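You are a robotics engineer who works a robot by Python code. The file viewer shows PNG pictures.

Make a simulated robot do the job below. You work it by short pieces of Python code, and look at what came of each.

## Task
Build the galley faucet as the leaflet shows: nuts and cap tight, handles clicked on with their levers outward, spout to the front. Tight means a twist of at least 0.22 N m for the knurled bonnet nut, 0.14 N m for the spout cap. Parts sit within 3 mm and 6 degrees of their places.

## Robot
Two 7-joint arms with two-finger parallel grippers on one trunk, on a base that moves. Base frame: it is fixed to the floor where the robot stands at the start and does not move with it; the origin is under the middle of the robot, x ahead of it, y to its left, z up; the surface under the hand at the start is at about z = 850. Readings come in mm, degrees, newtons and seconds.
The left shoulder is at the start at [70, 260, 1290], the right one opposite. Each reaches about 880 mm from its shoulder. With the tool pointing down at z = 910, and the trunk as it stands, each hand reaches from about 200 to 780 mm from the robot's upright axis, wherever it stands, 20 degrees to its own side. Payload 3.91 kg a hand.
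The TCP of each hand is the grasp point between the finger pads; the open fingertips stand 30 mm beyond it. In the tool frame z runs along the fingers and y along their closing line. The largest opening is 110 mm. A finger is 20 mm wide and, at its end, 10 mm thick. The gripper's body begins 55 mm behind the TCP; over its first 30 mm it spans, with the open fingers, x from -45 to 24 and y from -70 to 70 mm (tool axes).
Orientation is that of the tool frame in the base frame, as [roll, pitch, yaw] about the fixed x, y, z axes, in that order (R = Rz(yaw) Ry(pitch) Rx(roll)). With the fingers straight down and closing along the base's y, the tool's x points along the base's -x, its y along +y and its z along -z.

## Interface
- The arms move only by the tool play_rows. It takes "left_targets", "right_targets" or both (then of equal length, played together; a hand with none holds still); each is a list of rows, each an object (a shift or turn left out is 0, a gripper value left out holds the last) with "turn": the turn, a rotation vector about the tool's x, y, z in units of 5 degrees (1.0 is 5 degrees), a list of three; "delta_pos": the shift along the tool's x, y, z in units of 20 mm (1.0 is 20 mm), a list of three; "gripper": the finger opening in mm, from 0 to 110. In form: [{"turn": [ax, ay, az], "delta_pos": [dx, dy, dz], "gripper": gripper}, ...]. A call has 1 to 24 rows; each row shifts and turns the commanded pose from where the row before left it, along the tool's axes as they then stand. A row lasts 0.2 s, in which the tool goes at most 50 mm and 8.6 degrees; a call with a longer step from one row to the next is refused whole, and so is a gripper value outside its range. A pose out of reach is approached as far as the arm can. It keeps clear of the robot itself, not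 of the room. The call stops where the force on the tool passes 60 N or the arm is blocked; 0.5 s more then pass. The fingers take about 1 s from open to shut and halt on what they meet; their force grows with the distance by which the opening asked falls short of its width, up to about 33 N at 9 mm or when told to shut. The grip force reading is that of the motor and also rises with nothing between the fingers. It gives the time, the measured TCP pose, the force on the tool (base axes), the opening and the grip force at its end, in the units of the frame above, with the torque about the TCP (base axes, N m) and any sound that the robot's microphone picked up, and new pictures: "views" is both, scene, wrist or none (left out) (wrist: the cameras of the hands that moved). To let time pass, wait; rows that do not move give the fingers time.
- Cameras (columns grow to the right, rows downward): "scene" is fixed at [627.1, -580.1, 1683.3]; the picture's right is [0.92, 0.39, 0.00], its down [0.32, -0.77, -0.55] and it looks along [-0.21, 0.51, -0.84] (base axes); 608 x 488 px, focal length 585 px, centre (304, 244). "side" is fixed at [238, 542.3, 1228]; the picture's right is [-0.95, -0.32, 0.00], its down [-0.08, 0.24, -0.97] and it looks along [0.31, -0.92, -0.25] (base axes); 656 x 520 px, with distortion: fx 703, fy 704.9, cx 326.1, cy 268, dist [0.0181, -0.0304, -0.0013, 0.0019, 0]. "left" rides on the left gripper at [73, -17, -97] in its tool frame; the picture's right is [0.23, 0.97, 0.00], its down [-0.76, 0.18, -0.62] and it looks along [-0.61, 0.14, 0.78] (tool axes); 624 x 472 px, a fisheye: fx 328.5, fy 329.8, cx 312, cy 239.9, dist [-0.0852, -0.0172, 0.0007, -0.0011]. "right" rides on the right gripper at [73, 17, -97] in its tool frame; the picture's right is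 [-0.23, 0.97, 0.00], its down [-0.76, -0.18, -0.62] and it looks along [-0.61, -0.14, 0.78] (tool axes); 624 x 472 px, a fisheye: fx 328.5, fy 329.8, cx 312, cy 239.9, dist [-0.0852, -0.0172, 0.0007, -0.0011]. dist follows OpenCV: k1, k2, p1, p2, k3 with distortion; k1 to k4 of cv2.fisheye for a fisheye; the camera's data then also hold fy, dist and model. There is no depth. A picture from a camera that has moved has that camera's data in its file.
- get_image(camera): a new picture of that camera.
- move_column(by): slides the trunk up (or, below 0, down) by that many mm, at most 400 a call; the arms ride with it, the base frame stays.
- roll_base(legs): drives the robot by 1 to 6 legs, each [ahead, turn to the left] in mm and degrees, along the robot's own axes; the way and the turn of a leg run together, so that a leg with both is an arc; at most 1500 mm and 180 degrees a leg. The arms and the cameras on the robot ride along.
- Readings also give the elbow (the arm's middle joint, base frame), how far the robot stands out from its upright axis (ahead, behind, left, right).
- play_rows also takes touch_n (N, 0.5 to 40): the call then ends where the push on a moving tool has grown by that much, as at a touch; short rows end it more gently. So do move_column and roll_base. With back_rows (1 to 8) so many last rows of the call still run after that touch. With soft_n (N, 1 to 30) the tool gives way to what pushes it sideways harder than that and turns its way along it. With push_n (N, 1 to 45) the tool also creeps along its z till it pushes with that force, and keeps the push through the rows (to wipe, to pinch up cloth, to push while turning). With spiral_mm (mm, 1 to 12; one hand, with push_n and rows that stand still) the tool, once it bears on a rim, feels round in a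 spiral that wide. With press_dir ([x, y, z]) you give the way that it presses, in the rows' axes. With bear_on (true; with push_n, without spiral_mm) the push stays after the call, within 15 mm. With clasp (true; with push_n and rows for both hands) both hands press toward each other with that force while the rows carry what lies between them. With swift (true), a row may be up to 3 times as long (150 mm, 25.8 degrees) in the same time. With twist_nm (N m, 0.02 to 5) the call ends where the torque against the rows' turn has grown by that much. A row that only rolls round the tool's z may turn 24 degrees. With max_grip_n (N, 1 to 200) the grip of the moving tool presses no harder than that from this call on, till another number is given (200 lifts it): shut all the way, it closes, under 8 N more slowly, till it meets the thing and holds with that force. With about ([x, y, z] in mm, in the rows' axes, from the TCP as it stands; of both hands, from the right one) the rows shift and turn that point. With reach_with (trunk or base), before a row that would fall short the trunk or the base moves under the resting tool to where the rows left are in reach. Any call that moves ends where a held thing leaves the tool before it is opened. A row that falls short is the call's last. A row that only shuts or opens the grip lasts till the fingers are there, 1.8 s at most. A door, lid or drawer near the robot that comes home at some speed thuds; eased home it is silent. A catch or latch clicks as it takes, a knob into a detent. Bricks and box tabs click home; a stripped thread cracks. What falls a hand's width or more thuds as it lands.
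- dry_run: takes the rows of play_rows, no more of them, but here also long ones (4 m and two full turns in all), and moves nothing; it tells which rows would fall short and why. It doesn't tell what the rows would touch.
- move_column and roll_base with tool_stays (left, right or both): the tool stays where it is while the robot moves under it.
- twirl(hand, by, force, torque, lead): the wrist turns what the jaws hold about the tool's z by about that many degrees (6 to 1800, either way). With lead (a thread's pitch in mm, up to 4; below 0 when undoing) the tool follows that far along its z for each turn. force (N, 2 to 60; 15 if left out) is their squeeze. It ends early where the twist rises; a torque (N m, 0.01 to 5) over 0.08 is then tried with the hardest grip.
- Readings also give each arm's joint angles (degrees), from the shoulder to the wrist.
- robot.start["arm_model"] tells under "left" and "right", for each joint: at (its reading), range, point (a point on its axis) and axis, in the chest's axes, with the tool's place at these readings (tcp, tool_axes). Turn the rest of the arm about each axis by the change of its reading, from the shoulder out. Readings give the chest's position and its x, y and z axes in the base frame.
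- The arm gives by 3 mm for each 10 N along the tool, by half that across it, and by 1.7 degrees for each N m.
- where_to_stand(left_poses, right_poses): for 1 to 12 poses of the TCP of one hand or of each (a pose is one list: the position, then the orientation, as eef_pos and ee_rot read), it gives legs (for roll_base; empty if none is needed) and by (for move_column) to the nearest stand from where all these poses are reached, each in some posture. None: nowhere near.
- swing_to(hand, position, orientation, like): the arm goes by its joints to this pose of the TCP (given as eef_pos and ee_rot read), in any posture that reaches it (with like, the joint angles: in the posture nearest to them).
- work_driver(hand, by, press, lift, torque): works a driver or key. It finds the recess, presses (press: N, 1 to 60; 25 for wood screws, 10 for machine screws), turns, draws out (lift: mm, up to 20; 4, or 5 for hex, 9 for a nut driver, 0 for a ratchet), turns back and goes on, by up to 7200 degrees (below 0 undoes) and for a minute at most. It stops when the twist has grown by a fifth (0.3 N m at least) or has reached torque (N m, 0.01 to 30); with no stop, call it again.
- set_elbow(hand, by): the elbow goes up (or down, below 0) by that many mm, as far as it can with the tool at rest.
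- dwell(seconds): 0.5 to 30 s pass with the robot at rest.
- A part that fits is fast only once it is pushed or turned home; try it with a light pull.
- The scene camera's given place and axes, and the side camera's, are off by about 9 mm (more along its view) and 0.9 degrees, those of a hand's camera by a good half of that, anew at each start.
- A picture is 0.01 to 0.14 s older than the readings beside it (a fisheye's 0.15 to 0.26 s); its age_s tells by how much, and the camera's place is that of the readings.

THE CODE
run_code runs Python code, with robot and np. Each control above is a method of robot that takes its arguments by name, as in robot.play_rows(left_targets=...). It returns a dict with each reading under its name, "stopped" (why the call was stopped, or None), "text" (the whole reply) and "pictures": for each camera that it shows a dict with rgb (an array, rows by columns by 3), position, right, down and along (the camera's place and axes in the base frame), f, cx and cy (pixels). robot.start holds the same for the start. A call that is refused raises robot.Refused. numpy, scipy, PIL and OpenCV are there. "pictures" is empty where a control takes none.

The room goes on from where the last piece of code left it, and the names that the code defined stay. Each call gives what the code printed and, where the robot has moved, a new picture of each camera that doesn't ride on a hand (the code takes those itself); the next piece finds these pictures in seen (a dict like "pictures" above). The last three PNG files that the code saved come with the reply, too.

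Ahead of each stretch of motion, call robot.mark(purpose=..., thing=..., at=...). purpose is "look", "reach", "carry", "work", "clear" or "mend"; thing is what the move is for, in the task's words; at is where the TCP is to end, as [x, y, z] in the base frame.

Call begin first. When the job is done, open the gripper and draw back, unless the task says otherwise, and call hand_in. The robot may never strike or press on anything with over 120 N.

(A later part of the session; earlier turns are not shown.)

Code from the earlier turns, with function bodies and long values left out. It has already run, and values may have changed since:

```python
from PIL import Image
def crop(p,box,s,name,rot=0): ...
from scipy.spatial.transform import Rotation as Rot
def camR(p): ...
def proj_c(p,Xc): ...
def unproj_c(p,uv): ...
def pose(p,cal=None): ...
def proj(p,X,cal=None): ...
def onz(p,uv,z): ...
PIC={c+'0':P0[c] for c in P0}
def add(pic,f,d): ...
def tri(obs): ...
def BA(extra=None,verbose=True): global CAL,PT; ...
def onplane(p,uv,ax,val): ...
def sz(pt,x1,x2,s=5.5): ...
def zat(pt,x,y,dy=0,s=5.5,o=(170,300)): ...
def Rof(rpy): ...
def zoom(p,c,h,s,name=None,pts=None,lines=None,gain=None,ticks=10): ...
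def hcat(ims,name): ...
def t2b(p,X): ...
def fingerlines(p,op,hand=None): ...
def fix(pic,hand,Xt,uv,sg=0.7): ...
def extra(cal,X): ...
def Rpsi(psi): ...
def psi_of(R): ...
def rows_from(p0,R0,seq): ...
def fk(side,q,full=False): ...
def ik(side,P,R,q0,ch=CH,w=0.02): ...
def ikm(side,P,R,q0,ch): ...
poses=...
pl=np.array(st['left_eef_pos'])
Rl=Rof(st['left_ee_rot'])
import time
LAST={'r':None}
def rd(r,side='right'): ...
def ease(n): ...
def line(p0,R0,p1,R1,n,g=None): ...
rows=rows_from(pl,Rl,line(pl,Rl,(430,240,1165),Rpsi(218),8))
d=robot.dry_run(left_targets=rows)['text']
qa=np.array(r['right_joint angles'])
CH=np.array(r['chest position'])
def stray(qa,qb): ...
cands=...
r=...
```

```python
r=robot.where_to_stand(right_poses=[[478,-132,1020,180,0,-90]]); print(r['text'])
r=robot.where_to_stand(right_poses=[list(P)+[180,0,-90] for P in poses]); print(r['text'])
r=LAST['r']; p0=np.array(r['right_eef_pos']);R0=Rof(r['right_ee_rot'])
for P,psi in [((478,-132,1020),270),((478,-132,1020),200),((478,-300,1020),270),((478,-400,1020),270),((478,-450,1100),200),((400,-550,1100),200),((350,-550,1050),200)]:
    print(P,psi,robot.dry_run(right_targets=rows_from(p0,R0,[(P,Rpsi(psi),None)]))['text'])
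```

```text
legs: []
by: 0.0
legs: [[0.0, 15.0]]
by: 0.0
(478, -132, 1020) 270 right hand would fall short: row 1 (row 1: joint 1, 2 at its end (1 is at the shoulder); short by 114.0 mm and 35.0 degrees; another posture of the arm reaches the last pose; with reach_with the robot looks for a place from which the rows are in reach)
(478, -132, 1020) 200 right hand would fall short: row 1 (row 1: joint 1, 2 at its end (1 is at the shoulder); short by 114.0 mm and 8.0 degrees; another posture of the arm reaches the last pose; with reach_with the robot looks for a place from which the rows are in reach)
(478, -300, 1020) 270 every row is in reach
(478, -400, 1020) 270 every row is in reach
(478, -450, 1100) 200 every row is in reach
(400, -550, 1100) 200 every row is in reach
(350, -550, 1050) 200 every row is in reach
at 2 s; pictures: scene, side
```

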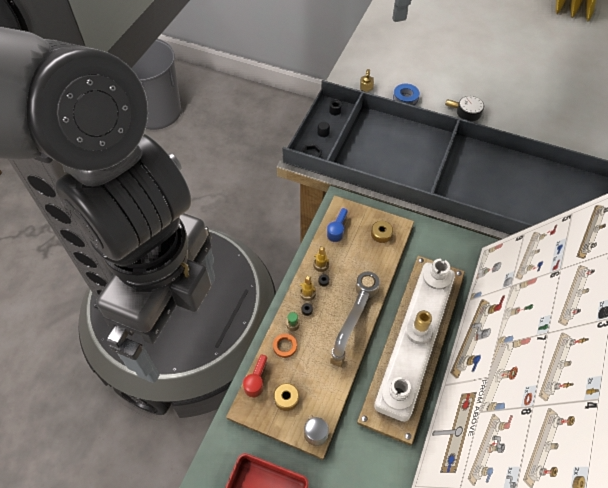

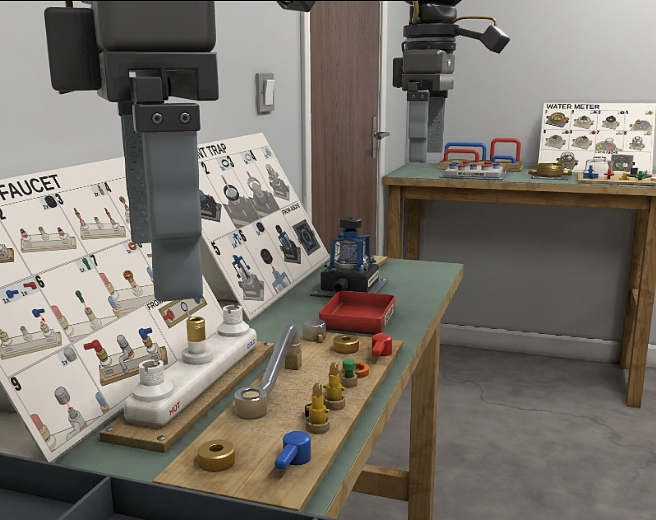

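```python
for P in poses:
    out=[]
    for yaw in (-150,-90,0):
        out.append(robot.where_to_stand(right_poses=[list(P)+[180,0,yaw]])['text'].replace('\n',' '))
    print(P,out)
print('left',robot.where_to_stand(left_poses=[list(P)+[180,0,-90] for P in poses])['text'])
print('left',robot.where_to_stand(left_poses=[list(P)+[180,0,0] for P in poses])['text'])
best=[]
for P in [(x,y,z) for x in (330,400,480) for y in (-250,-350,-450,-550) for z in (1000,1060,1150)]:
    qb,e,m=ikm('right',np.array(P),Rpsi(240),np.array([110,45,-122,115,-62,5,85.]),CH)
    if e<1: print(P,qb.round(),[float(v) for v in stray(qa,qb)])
```

```text
(478, -130, 893) ['legs: [] by: 0.0', 'legs: [] by: 0.0', 'legs: [] by: 0.0']
(462, -38, 895) ['legs: [] by: 0.0', 'legs: [] by: 0.0', 'legs: [] by: 0.0']
(535, -5, 892) ['legs: [] by: -100.0', 'legs: [] by: -100.0', 'legs: [] by: -100.0']
(448, -336, 895) ['legs: [] by: 0.0', 'legs: [] by: 0.0', 'legs: [] by: 0.0']
(557, -362, 895) ['legs: [] by: 0.0', 'legs: [] by: 0.0', 'legs: [] by: 0.0']
(647, -70, 940) ['legs: [[0.0, 15.0]] by: -100.0', 'legs: [[0.0, 15.0]] by: -100.0', 'legs: [[0.0, 15.0]] by: -100.0']
(647, -70, 1030) ['legs: [[0.0, 15.0]] by: 0.0', 'legs: [[0.0, 15.0]] by: 0.0', 'legs: [[0.0, 15.0]] by: 0.0']
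(647, -276, 940) ['legs: [[0.0, 15.0]] by: 0.0', 'legs: [[0.0, 15.0]] by: 0.0', 'legs: [[0.0, 15.0]] by: 0.0']
(647, -276, 1030) ['legs: [[0.0, 15.0]] by: 0.0', 'legs: [[0.0, 15.0]] by: 0.0', 'legs: [[0.0, 15.0]] by: 0.0']
(470, -130, 1020) ['legs: [] by: 0.0', 'legs: [] by: 0.0', 'legs: [] by: 0.0']
left legs: [[0.0, -56.3], [270.4, 0.0], [0.0, 56.3]]
by: 0.0
left legs: [[0.0, -56.3], [270.4, 0.0], [0.0, 56.3]]
by: 0.0
(330, -350, 1000) [ 113.   55. -131.  143.  -67.   -9.  111.] [137.0, 19.0, 138.0, 25.0]
(330, -450, 1000) [ 119.   75. -132.  133.  -75.   -4.   85.] [139.0, 14.0, 153.0, 17.0]
(330, -450, 1060) [ 136.   74. -138.  136.  -80.    6.   88.] [117.0, 31.0, 149.0, 21.0]
(330, -450, 1150) [ 158.   69. -144.  136.  -84.   22.   88.] [80.0, 69.0, 138.0, 28.0]
(330, -550, 1000) [ 124.   87. -131.  117.  -83.   -2.   59.] [144.0, 9.0, 173.0, 12.0]
(400, -250, 1000) [ 108.   35. -124.  131.  -62.   -3.  121.] [136.0, 17.0, 147.0, 35.0]
(400, -250, 1060) [ 119.   35. -124.  134.  -62.    6.  123.] [117.0, 28.0, 137.0, 39.0]
(400, -250, 1150) [ 134.   35. -124.  134.  -62.   21.  123.] [100.0, 61.0, 127.0, 44.0]
(400, -350, 1000) [ 111.   52. -127.  129.  -66.   -3.  102.] [149.0, 24.0, 149.0, 27.0]
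(400, -350, 1060) [ 122.   52. -129.  131.  -68.    7.  104.] [141.0, 39.0, 142.0, 31.0]
(400, -350, 1150) [ 139.   50. -131.  131.  -70.   22.  104.] [127.0, 73.0, 133.0, 36.0]
(400, -450, 1000) [ 114.   66. -130.  120.  -71.    0.   80.] [147.0, 24.0, 155.0, 21.0]
(400, -450, 1060) [ 128.   65. -134.  122.  -75.    8.   82.] [130.0, 43.0, 151.0, 24.0]
(400, -450, 1150) [ 146.   61. -139.  122.  -79.   21.   82.] [107.0, 85.0, 143.0, 30.0]
(400, -550, 1000) [ 118.   75. -131.  105.  -74.    3.   58.] [138.0, 23.0, 163.0, 17.0]
(400, -550, 1060) [ 133.   74. -139.  107.  -81.    9.   59.] [116.0, 47.0, 161.0, 20.0]
(480, -250, 1000) [ 107.   32. -124.  113.  -62.    4.  108.] [145.0, 31.0, 166.0, 37.0]
(480, -250, 1060) [ 117.   32. -125.  116.  -63.   12.  110.] [126.0, 46.0, 159.0, 40.0]
(480, -250, 1150) [ 130.   31. -126.  116.  -64.   24.  109.] [111.0, 84.0, 151.0, 45.0]
(480, -350, 1000) [ 109.   46. -126.  111.  -65.    4.   92.] [160.0, 37.0, 164.0, 30.0]
(480, -350, 1060) [ 119.   45. -128.  113.  -67.   12.   94.] [148.0, 56.0, 158.0, 33.0]
(480, -350, 1150) [ 132.   43. -131.  113.  -69.   24.   93.] [134.0, 96.0, 152.0, 38.0]
(480, -450, 1000) [ 110.   56. -128.  103.  -68.    6.   74.] [162.0, 41.0, 164.0, 25.0]
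(480, -450, 1060) [ 121.   56. -132.  105.  -71.   13.   75.] [157.0, 63.0, 160.0, 28.0]
(480, -450, 1150) [ 135.   52. -137.  104.  -76.   23.   74.] [155.0, 110.0, 156.0, 33.0]
(480, -550, 1000) [ 111.   63. -129.   89.  -70.   10.   54.] [150.0, 47.0, 166.0, 22.0]
(480, -550, 1060) [ 122.   62. -134.   90.  -75.   14.   55.] [141.0, 73.0, 164.0, 25.0]
(480, -550, 1150) [ 136.   57. -141.   89.  -81.   23.   52.] [148.0, 127.0, 162.0, 29.0]
at 2 s; pictures: scene, side
```

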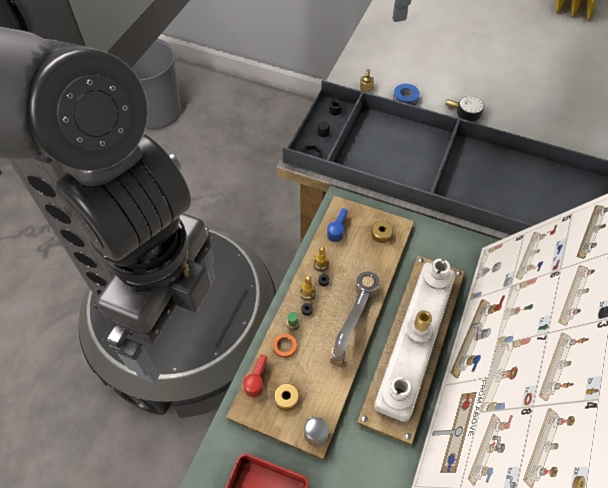

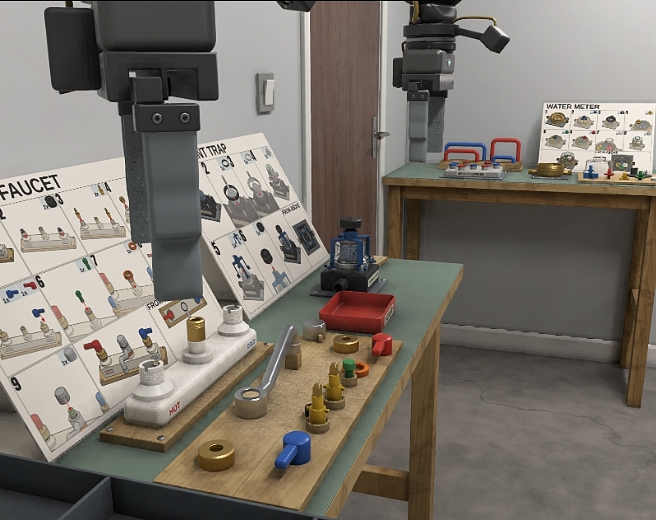

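```python
def Rz(a): return Rot.from_euler('z',a,degrees=True).as_matrix()
def margins(side,th,dz,q0,psi=300,fw=0):
    out=[]
    for P in poses:
        Pl=Rz(-th)@np.array(P,float)-[fw,0,0]
        q,e,m=ikm(side,Pl,Rpsi(psi-th),np.array(q0,float),CH+[0,0,dz]); out.append((round(m) if e<1 else -round(e),round(q[3])))
    return out
t0=time.time()
for th in (15,30,45):
    for dz in (-100,-200):
        print('right present',th,dz,margins('right',th,dz,[-45,135,35,100,-55,20,60]))
for th in (-30,-40,-50):
    for dz in (0,-60):
        print('left',th,dz,margins('left',th,dz,[100,10,-120,100,-60,10,-60]))
for th in (15,):
    for dz in (0,):
        print('right other',th,dz,margins('right',th,dz,[100,10,-120,100,-60,10,60]))
print(time.time()-t0)
for P in [(647,-276,1030),(647,-330,1030),(647,-276,940)]:
    print(P,robot.dry_run(right_targets=rows_from(p0,R0,[(P,Rpsi(270),None)]))['text'])
```

```text
right present 15 -100 [(-11, 126), (-61, 127), (-83, 117), (13, 131), (15, 107), (-52, 98), (-38, 92), (6, 90), (8, 88), (3, 130)]
right present 15 -200 [(2, 128), (-34, 127), (-55, 115), (9, 135), (20, 109), (-38, 92), (-44, 87), (7, 88), (2, 82), (3, 125)]
right present 30 -100 [(6, 138), (0, 135), (-5, 119), (6, 138), (28, 116), (6, 101), (8, 100), (26, 103), (21, 103), (0, 144)]
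right present 30 -200 [(2, 142), (5, 139), (3, 121), (2, 142), (26, 118), (8, 100), (4, 94), (20, 103), (13, 98), (5, 139)]
right present 45 -100 [(-9, 144), (-8, 144), (12, 131), (6, 138), (26, 118), (25, 114), (21, 114), (30, 110), (22, 110), (-30, 144)]
right present 45 -200 [(-24, 144), (-23, 144), (9, 135), (1, 143), (17, 120), (20, 114), (14, 109), (21, 110), (14, 105), (-14, 144)]
left -30 0 [(25, 100), (24, 117), (24, 108), (4, 46), (-21, 25), (23, 79), (20, 84), (-9, 23), (-4, 28), (25, 111)]
left -30 -60 [(25, 106), (21, 123), (22, 113), (6, 55), (-14, 30), (21, 83), (19, 85), (-5, 26), (-5, 31), (26, 113)]
left -40 0 [(24, 110), (18, 126), (23, 117), (20, 68), (11, 27), (22, 91), (18, 96), (20, 44), (18, 52), (22, 122)]
left -40 -60 [(23, 116), (12, 132), (20, 123), (21, 75), (15, 39), (20, 95), (16, 97), (19, 50), (15, 53), (20, 124)]
left -50 0 [(23, 120), (11, 133), (20, 124), (25, 84), (23, 57), (20, 101), (14, 106), (22, 66), (19, 72), (12, 132)]
left -50 -60 [(18, 126), (3, 141), (13, 131), (24, 90), (22, 64), (16, 105), (11, 107), (20, 71), (16, 73), (10, 134)]
right other 15 0 [(23, 116), (24, 111), (25, 92), (21, 122), (23, 97), (23, 75), (21, 80), (21, 82), (17, 87), (16, 128)]
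26.30091428756714
(647, -276, 1030) right hand would fall short: row 1 (row 1: joint 1, 2 at its end (1 is at the shoulder); short by 97.0 mm and 30.0 degrees; another posture of the arm reaches the last pose; with reach_with the robot looks for a place from which the rows are in reach)
(647, -330, 1030) right hand would fall short: row 1 (row 1: joint 1, 2 at its end (1 is at the shoulder); short by 71.0 mm and 22.0 degrees; another posture of the arm reaches the last pose; with reach_with the robot looks for a place from which the rows are in reach)
(647, -276, 940) right hand would fall short: row 1 (row 1: joint 1, 2 at its end (1 is at the shoulder); short by 136.0 mm and 36.0 degrees; another posture of the arm reaches the last pose; with reach_with the robot looks for a place from which the rows are in reach)
at 2 s; pictures: scene, side
```

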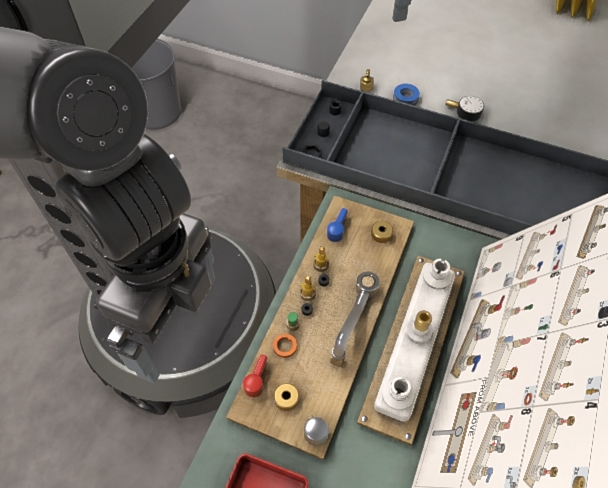

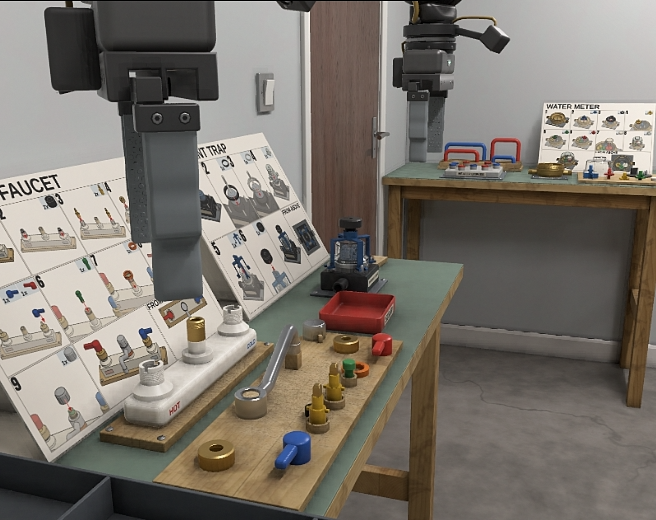

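```python
robot.mark(purpose='reach',thing='first seal',at=[472,-144,1165])
r=robot.roll_base(legs=[[0,-46]]); rd(r,'left'); print(r['text'])
def snap(name,cam='left'):
    g=robot.get_image(camera=cam); p=g['pictures'][cam]; p['cam']=cam
    rr=g if 'left_eef_pos' in g else LAST['r']
    p['tcp']=np.array(rr['left_eef_pos']); p['Rt']=Rof(rr['left_ee_rot']); p['op']=rr['left_opening']; PIC[name]=p
    if cam=='left': print(name,'cam in tool',(np.array(p['position'])-p['tcp'])@p['Rt'],'left_eef_pos' in g)
    return p
p=snap('L1'); Image.fromarray(p['rgb']).resize((1248,944),Image.BICUBIC).save('a.png')
```

```text
t=4.8 pos=[470.9, -143.1, 1163.4] rot=[179.9, 0.0, 171.8] F=[0.5, -0.4, 0.3] T=[-0.01, 0.06, -0.01] op=110.2 gf=0.1 q=[136.3, 31.4, -127.7, 126.6, -59.1, 25.0, -143.0] stop=None
clock: 4.8
left_eef_pos: [470.9, -143.1, 1163.4]
left_ee_rot: [179.9, 0.0, 171.8]
left_force: [0.5, -0.4, 0.3]
left_torque: [-0.01, 0.06, -0.01]
left_opening: 110.2
left_finger_force: 0.1
left_joint angles: [136.3, 31.4, -127.7, 126.6, -59.1, 25.0, -143.0]
left_elbow: [532.8, 74.4, 1518.9]
right_eef_pos: [8.6, -551.9, 1157.0]
right_ee_rot: [180.0, 0.1, 133.9]
right_force: [0.0, 0.4, -0.3]
right_torque: [-0.01, -0.01, -0.02]
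right_opening: 110.4
right_finger_force: 0.1
right_joint angles: [-27.6, 137.1, 24.3, 128.3, -53.9, 23.6, 157.8]
right_elbow: [-209.2, -516.7, 1527.5]
trunk travel left (down, up): [-800.0, 140.0]
robot x, y, heading: [-2.0, -0.2, -46.3]
stands out: [484.0, 284.0, 516.0, 588.0]
chest position: [0.4, -0.8, 1290.2]
chest axes: [[0.693, -0.721, -0.0002], [0.721, 0.693, -0.0006], [0.0006, 0.0003, 1.0]]
L1 cam in tool [ 71.42 -18.1  -98.43] False
at 5 s; pictures: scene, side, a.png
```

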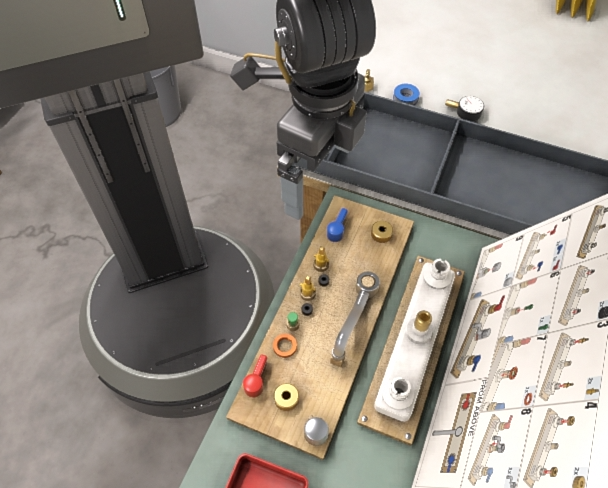

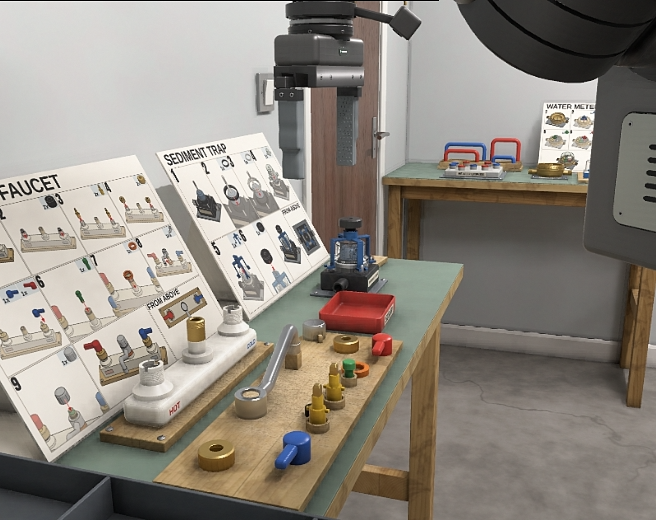

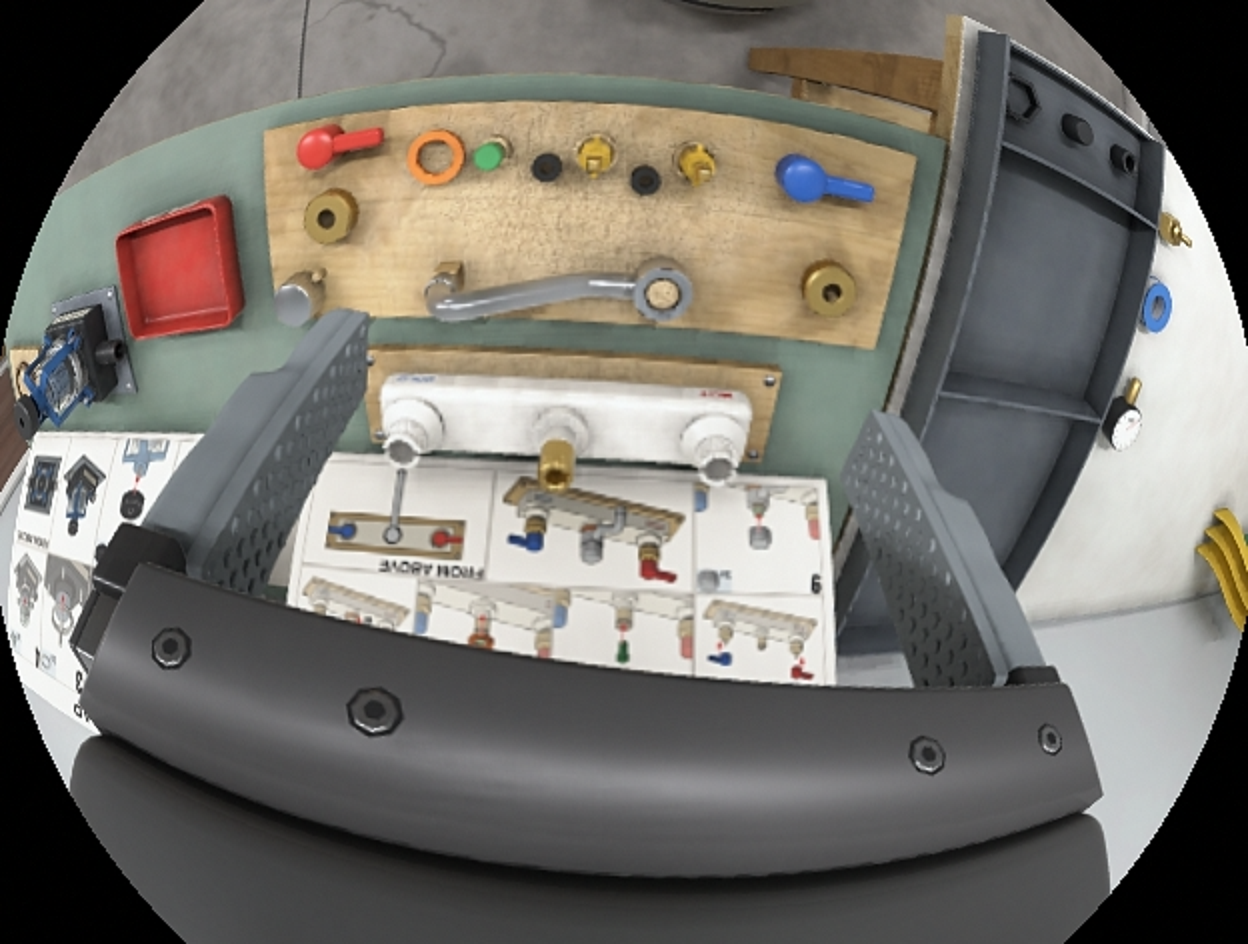

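```python
g=robot.get_image(camera='left'); print(g.keys(), g['text'])
def cur():
    r=LAST['r']; return np.array(r['left_eef_pos']),Rof(r['left_ee_rot'])
def play(seq,dry=True,show=True,start=None,**kw):
    p0,R0=start if start is not None else cur()
    rows=rows_from(p0,R0,seq)
    if dry:
        d=robot.dry_run(left_targets=rows)['text']
        if 'every row' not in d: raise Exception(d)
    r=robot.play_rows(left_targets=rows,**kw); LAST['r']=r
    if show: rd(r,'left')
    LAST['cmd']=(np.array(seq[-1][0],float),seq[-1][1])
    return r
p0,R0=cur()
robot.mark(purpose='reach',thing='first seal',at=[478,-130,950])
r=play(line(p0,R0,(478,-130,950),Rpsi(270),17,g=32))
p=snap('L2'); Image.fromarray(p['rgb']).resize((1248,944),Image.BICUBIC).save('a.png')
```

```text
dict_keys(['stopped', 'text', 'taken', 'pictures']) taken
t=8.6 pos=[476.8, -131.2, 949.3] rot=[-179.8, 0.3, -89.9] F=[0.6, 0.2, -0.6] T=[-0.02, -0.01, -0.02] op=31.8 gf=0.0 q=[99.6, 34.6, -123.7, 122.0, -62.0, -7.6, -50.6] stop=None
   >> left joints allow a turn about the tool's z of: [120.0, -220.0]
L2 cam in tool [ 73.72 -17.41 -97.93] False
at 9 s; pictures: scene, side, a.png
```

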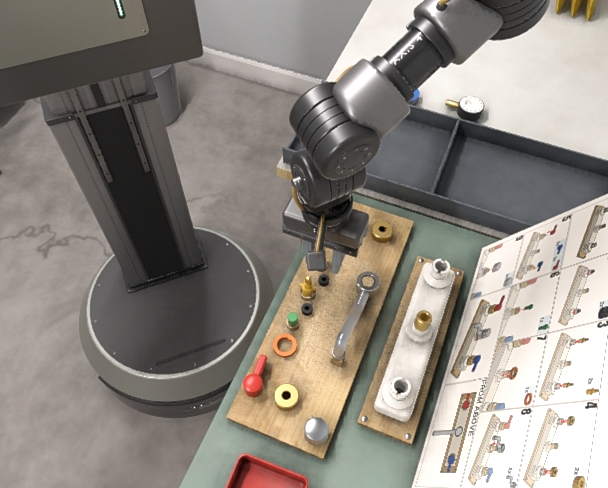

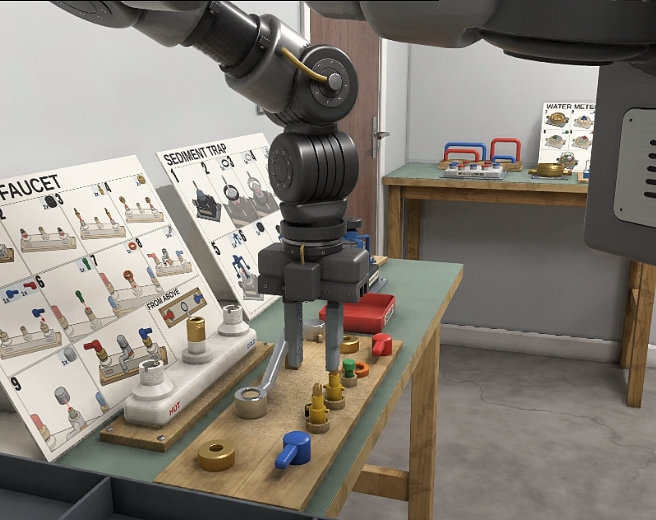

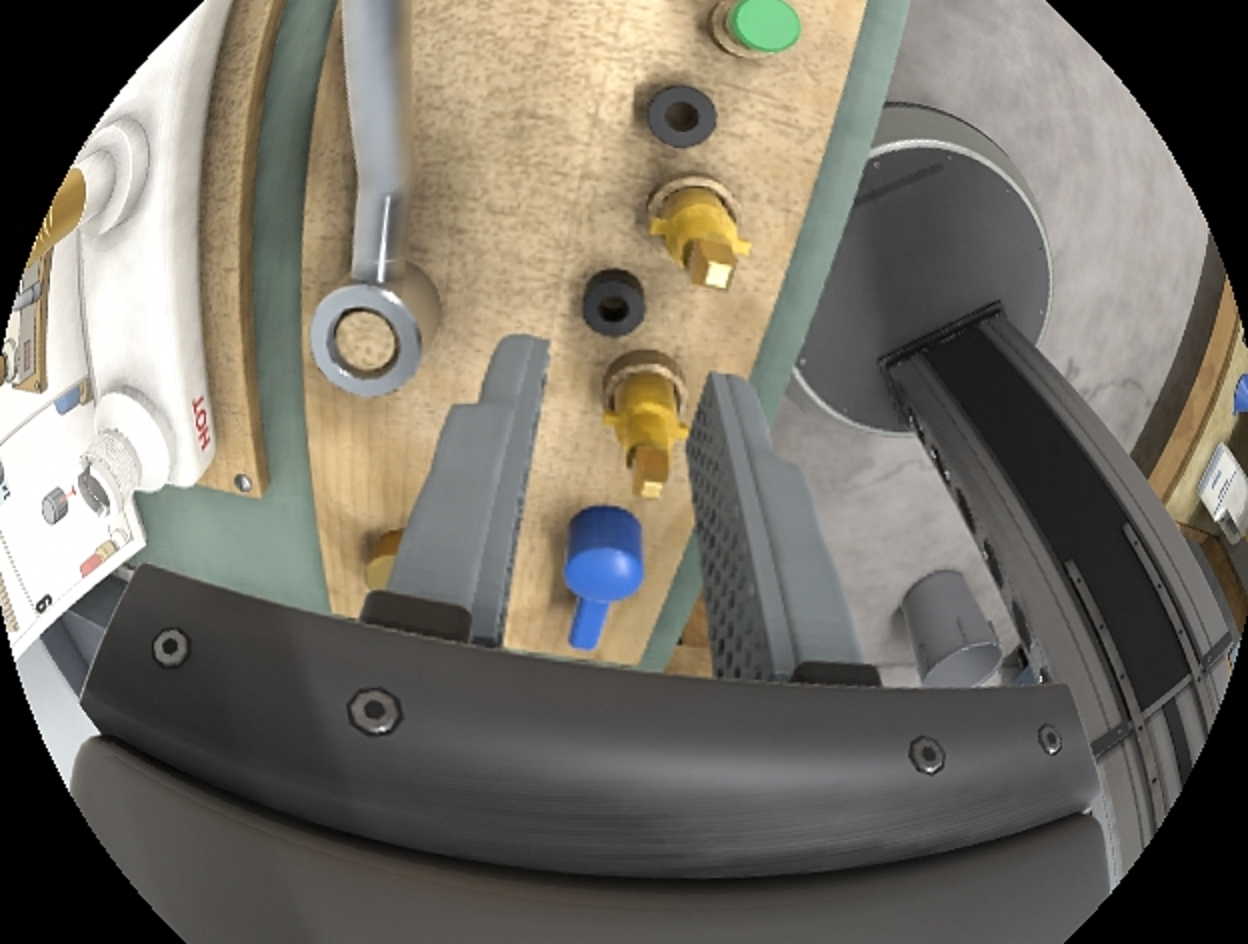

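```python
def circ(c,r,n=48,a0=0,a1=360):
    a=np.radians(np.linspace(a0,a1,n)); return np.c_[c[0]+r*np.cos(a),c[1]+r*np.sin(a),np.full(n,c[2])]
p=PIC['L2']
allp=proj(p,np.array(list(PT.values())))
L=fingerlines(p,31.8)
zoom('L2',(320,150),(70,60),9,'a.png',pts=allp,lines=L)
zoom('L2',(345,60),(70,60),9,'b.png',pts=allp)
hcat([zoom('L2',(325,240),(40,70),7,pts=allp),zoom('L2',(186,165),(45,70),7,pts=allp)],'c.png')
for n in ['left0','L1','L2']:
    q=PIC[n]; print(n,np.degrees(Rot.from_matrix(q['Rt'].T@camR(q)@(PIC['left0']['Rt'].T@camR(PIC['left0'])).T).as_rotvec()))
```

```text
left0 [0. 0. 0.]
L1 [-0.04  0.11  0.15]
L2 [-0.11  0.18  0.21]
at 9 s; pictures: a.png, b.png, c.png
```

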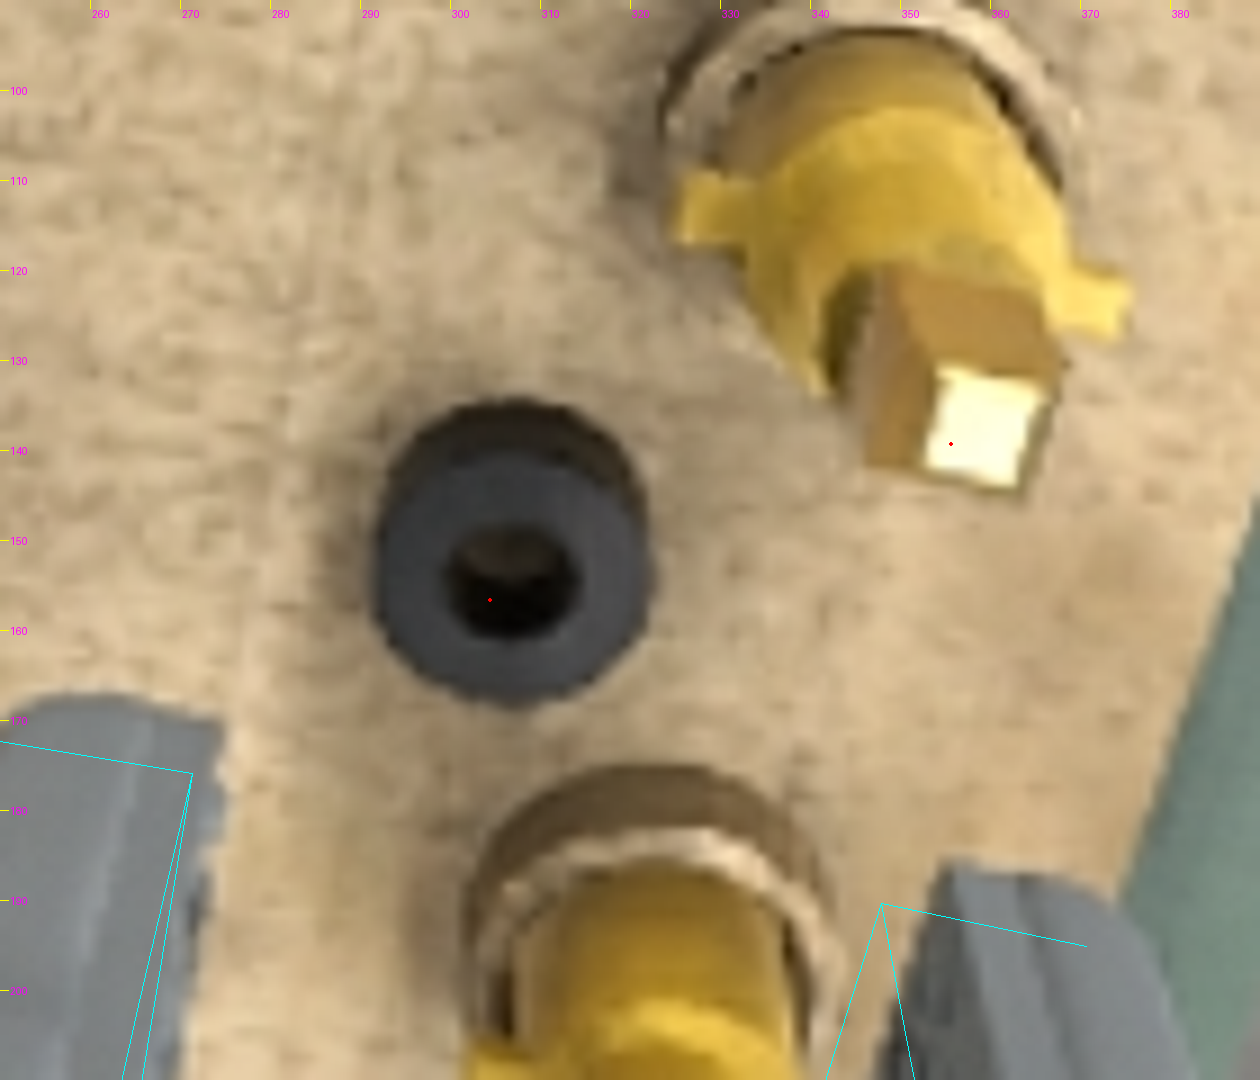

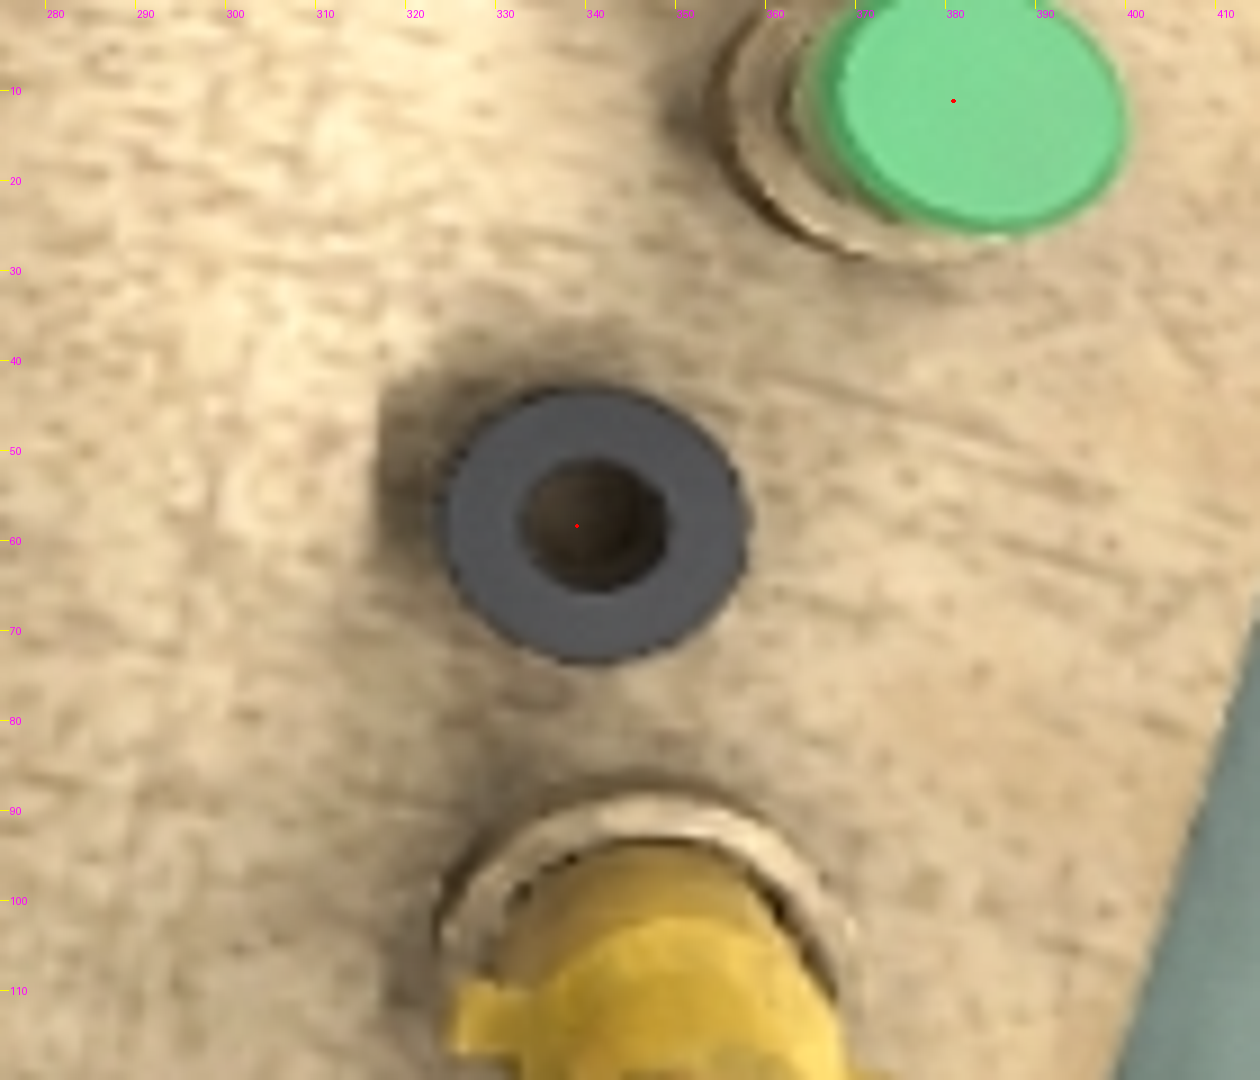

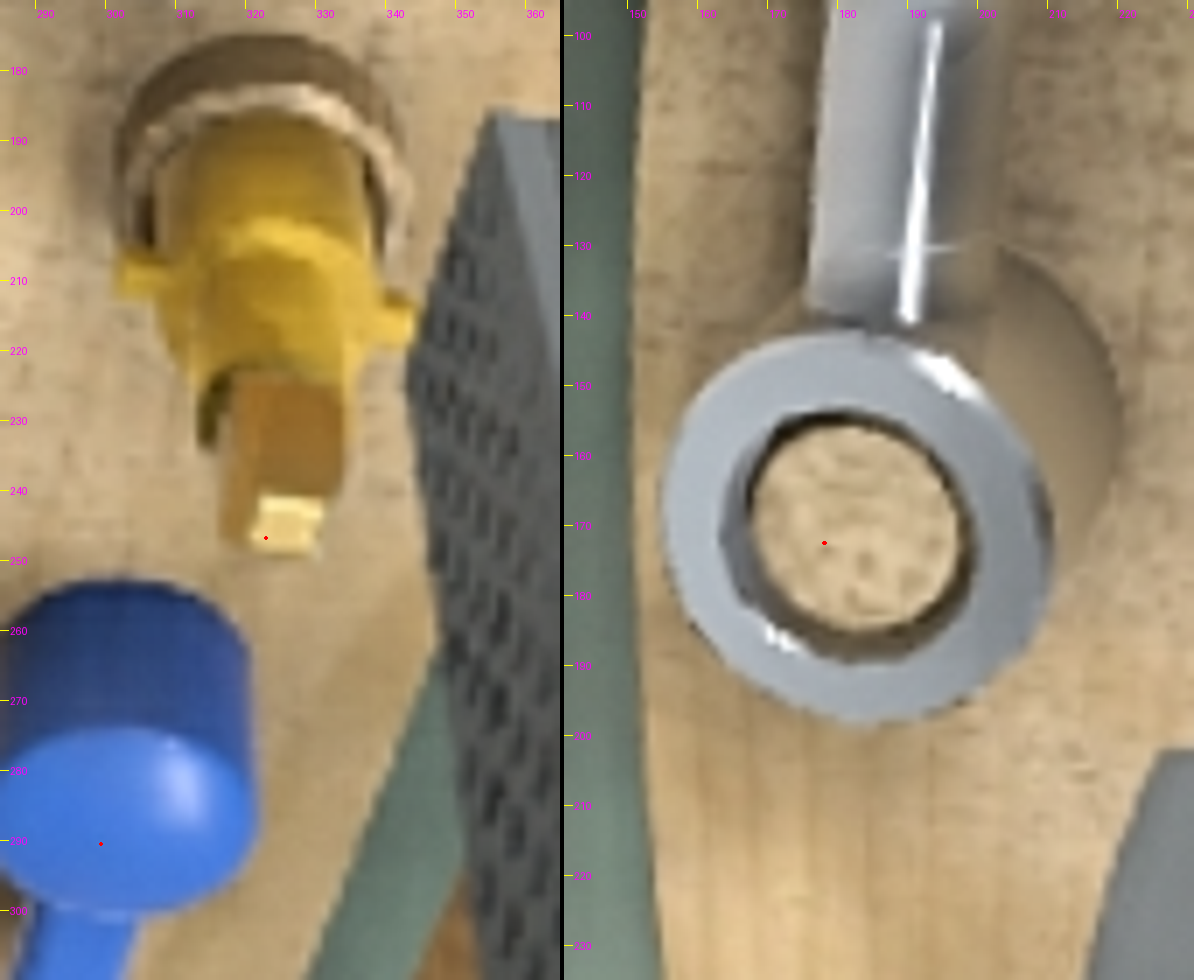

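```python
p=PIC['L1']; allp=proj(p,np.array(list(PT.values())))
zoom('L1',(215,115),(90,65),8,'a.png',pts=allp)
zoom('L1',(375,120),(90,65),8,'b.png',pts=allp)
zoom('L1',(287,215),(110,40),7,'c.png',pts=allp)
```

```text
at 9 s; pictures: a.png, b.png, c.png
```

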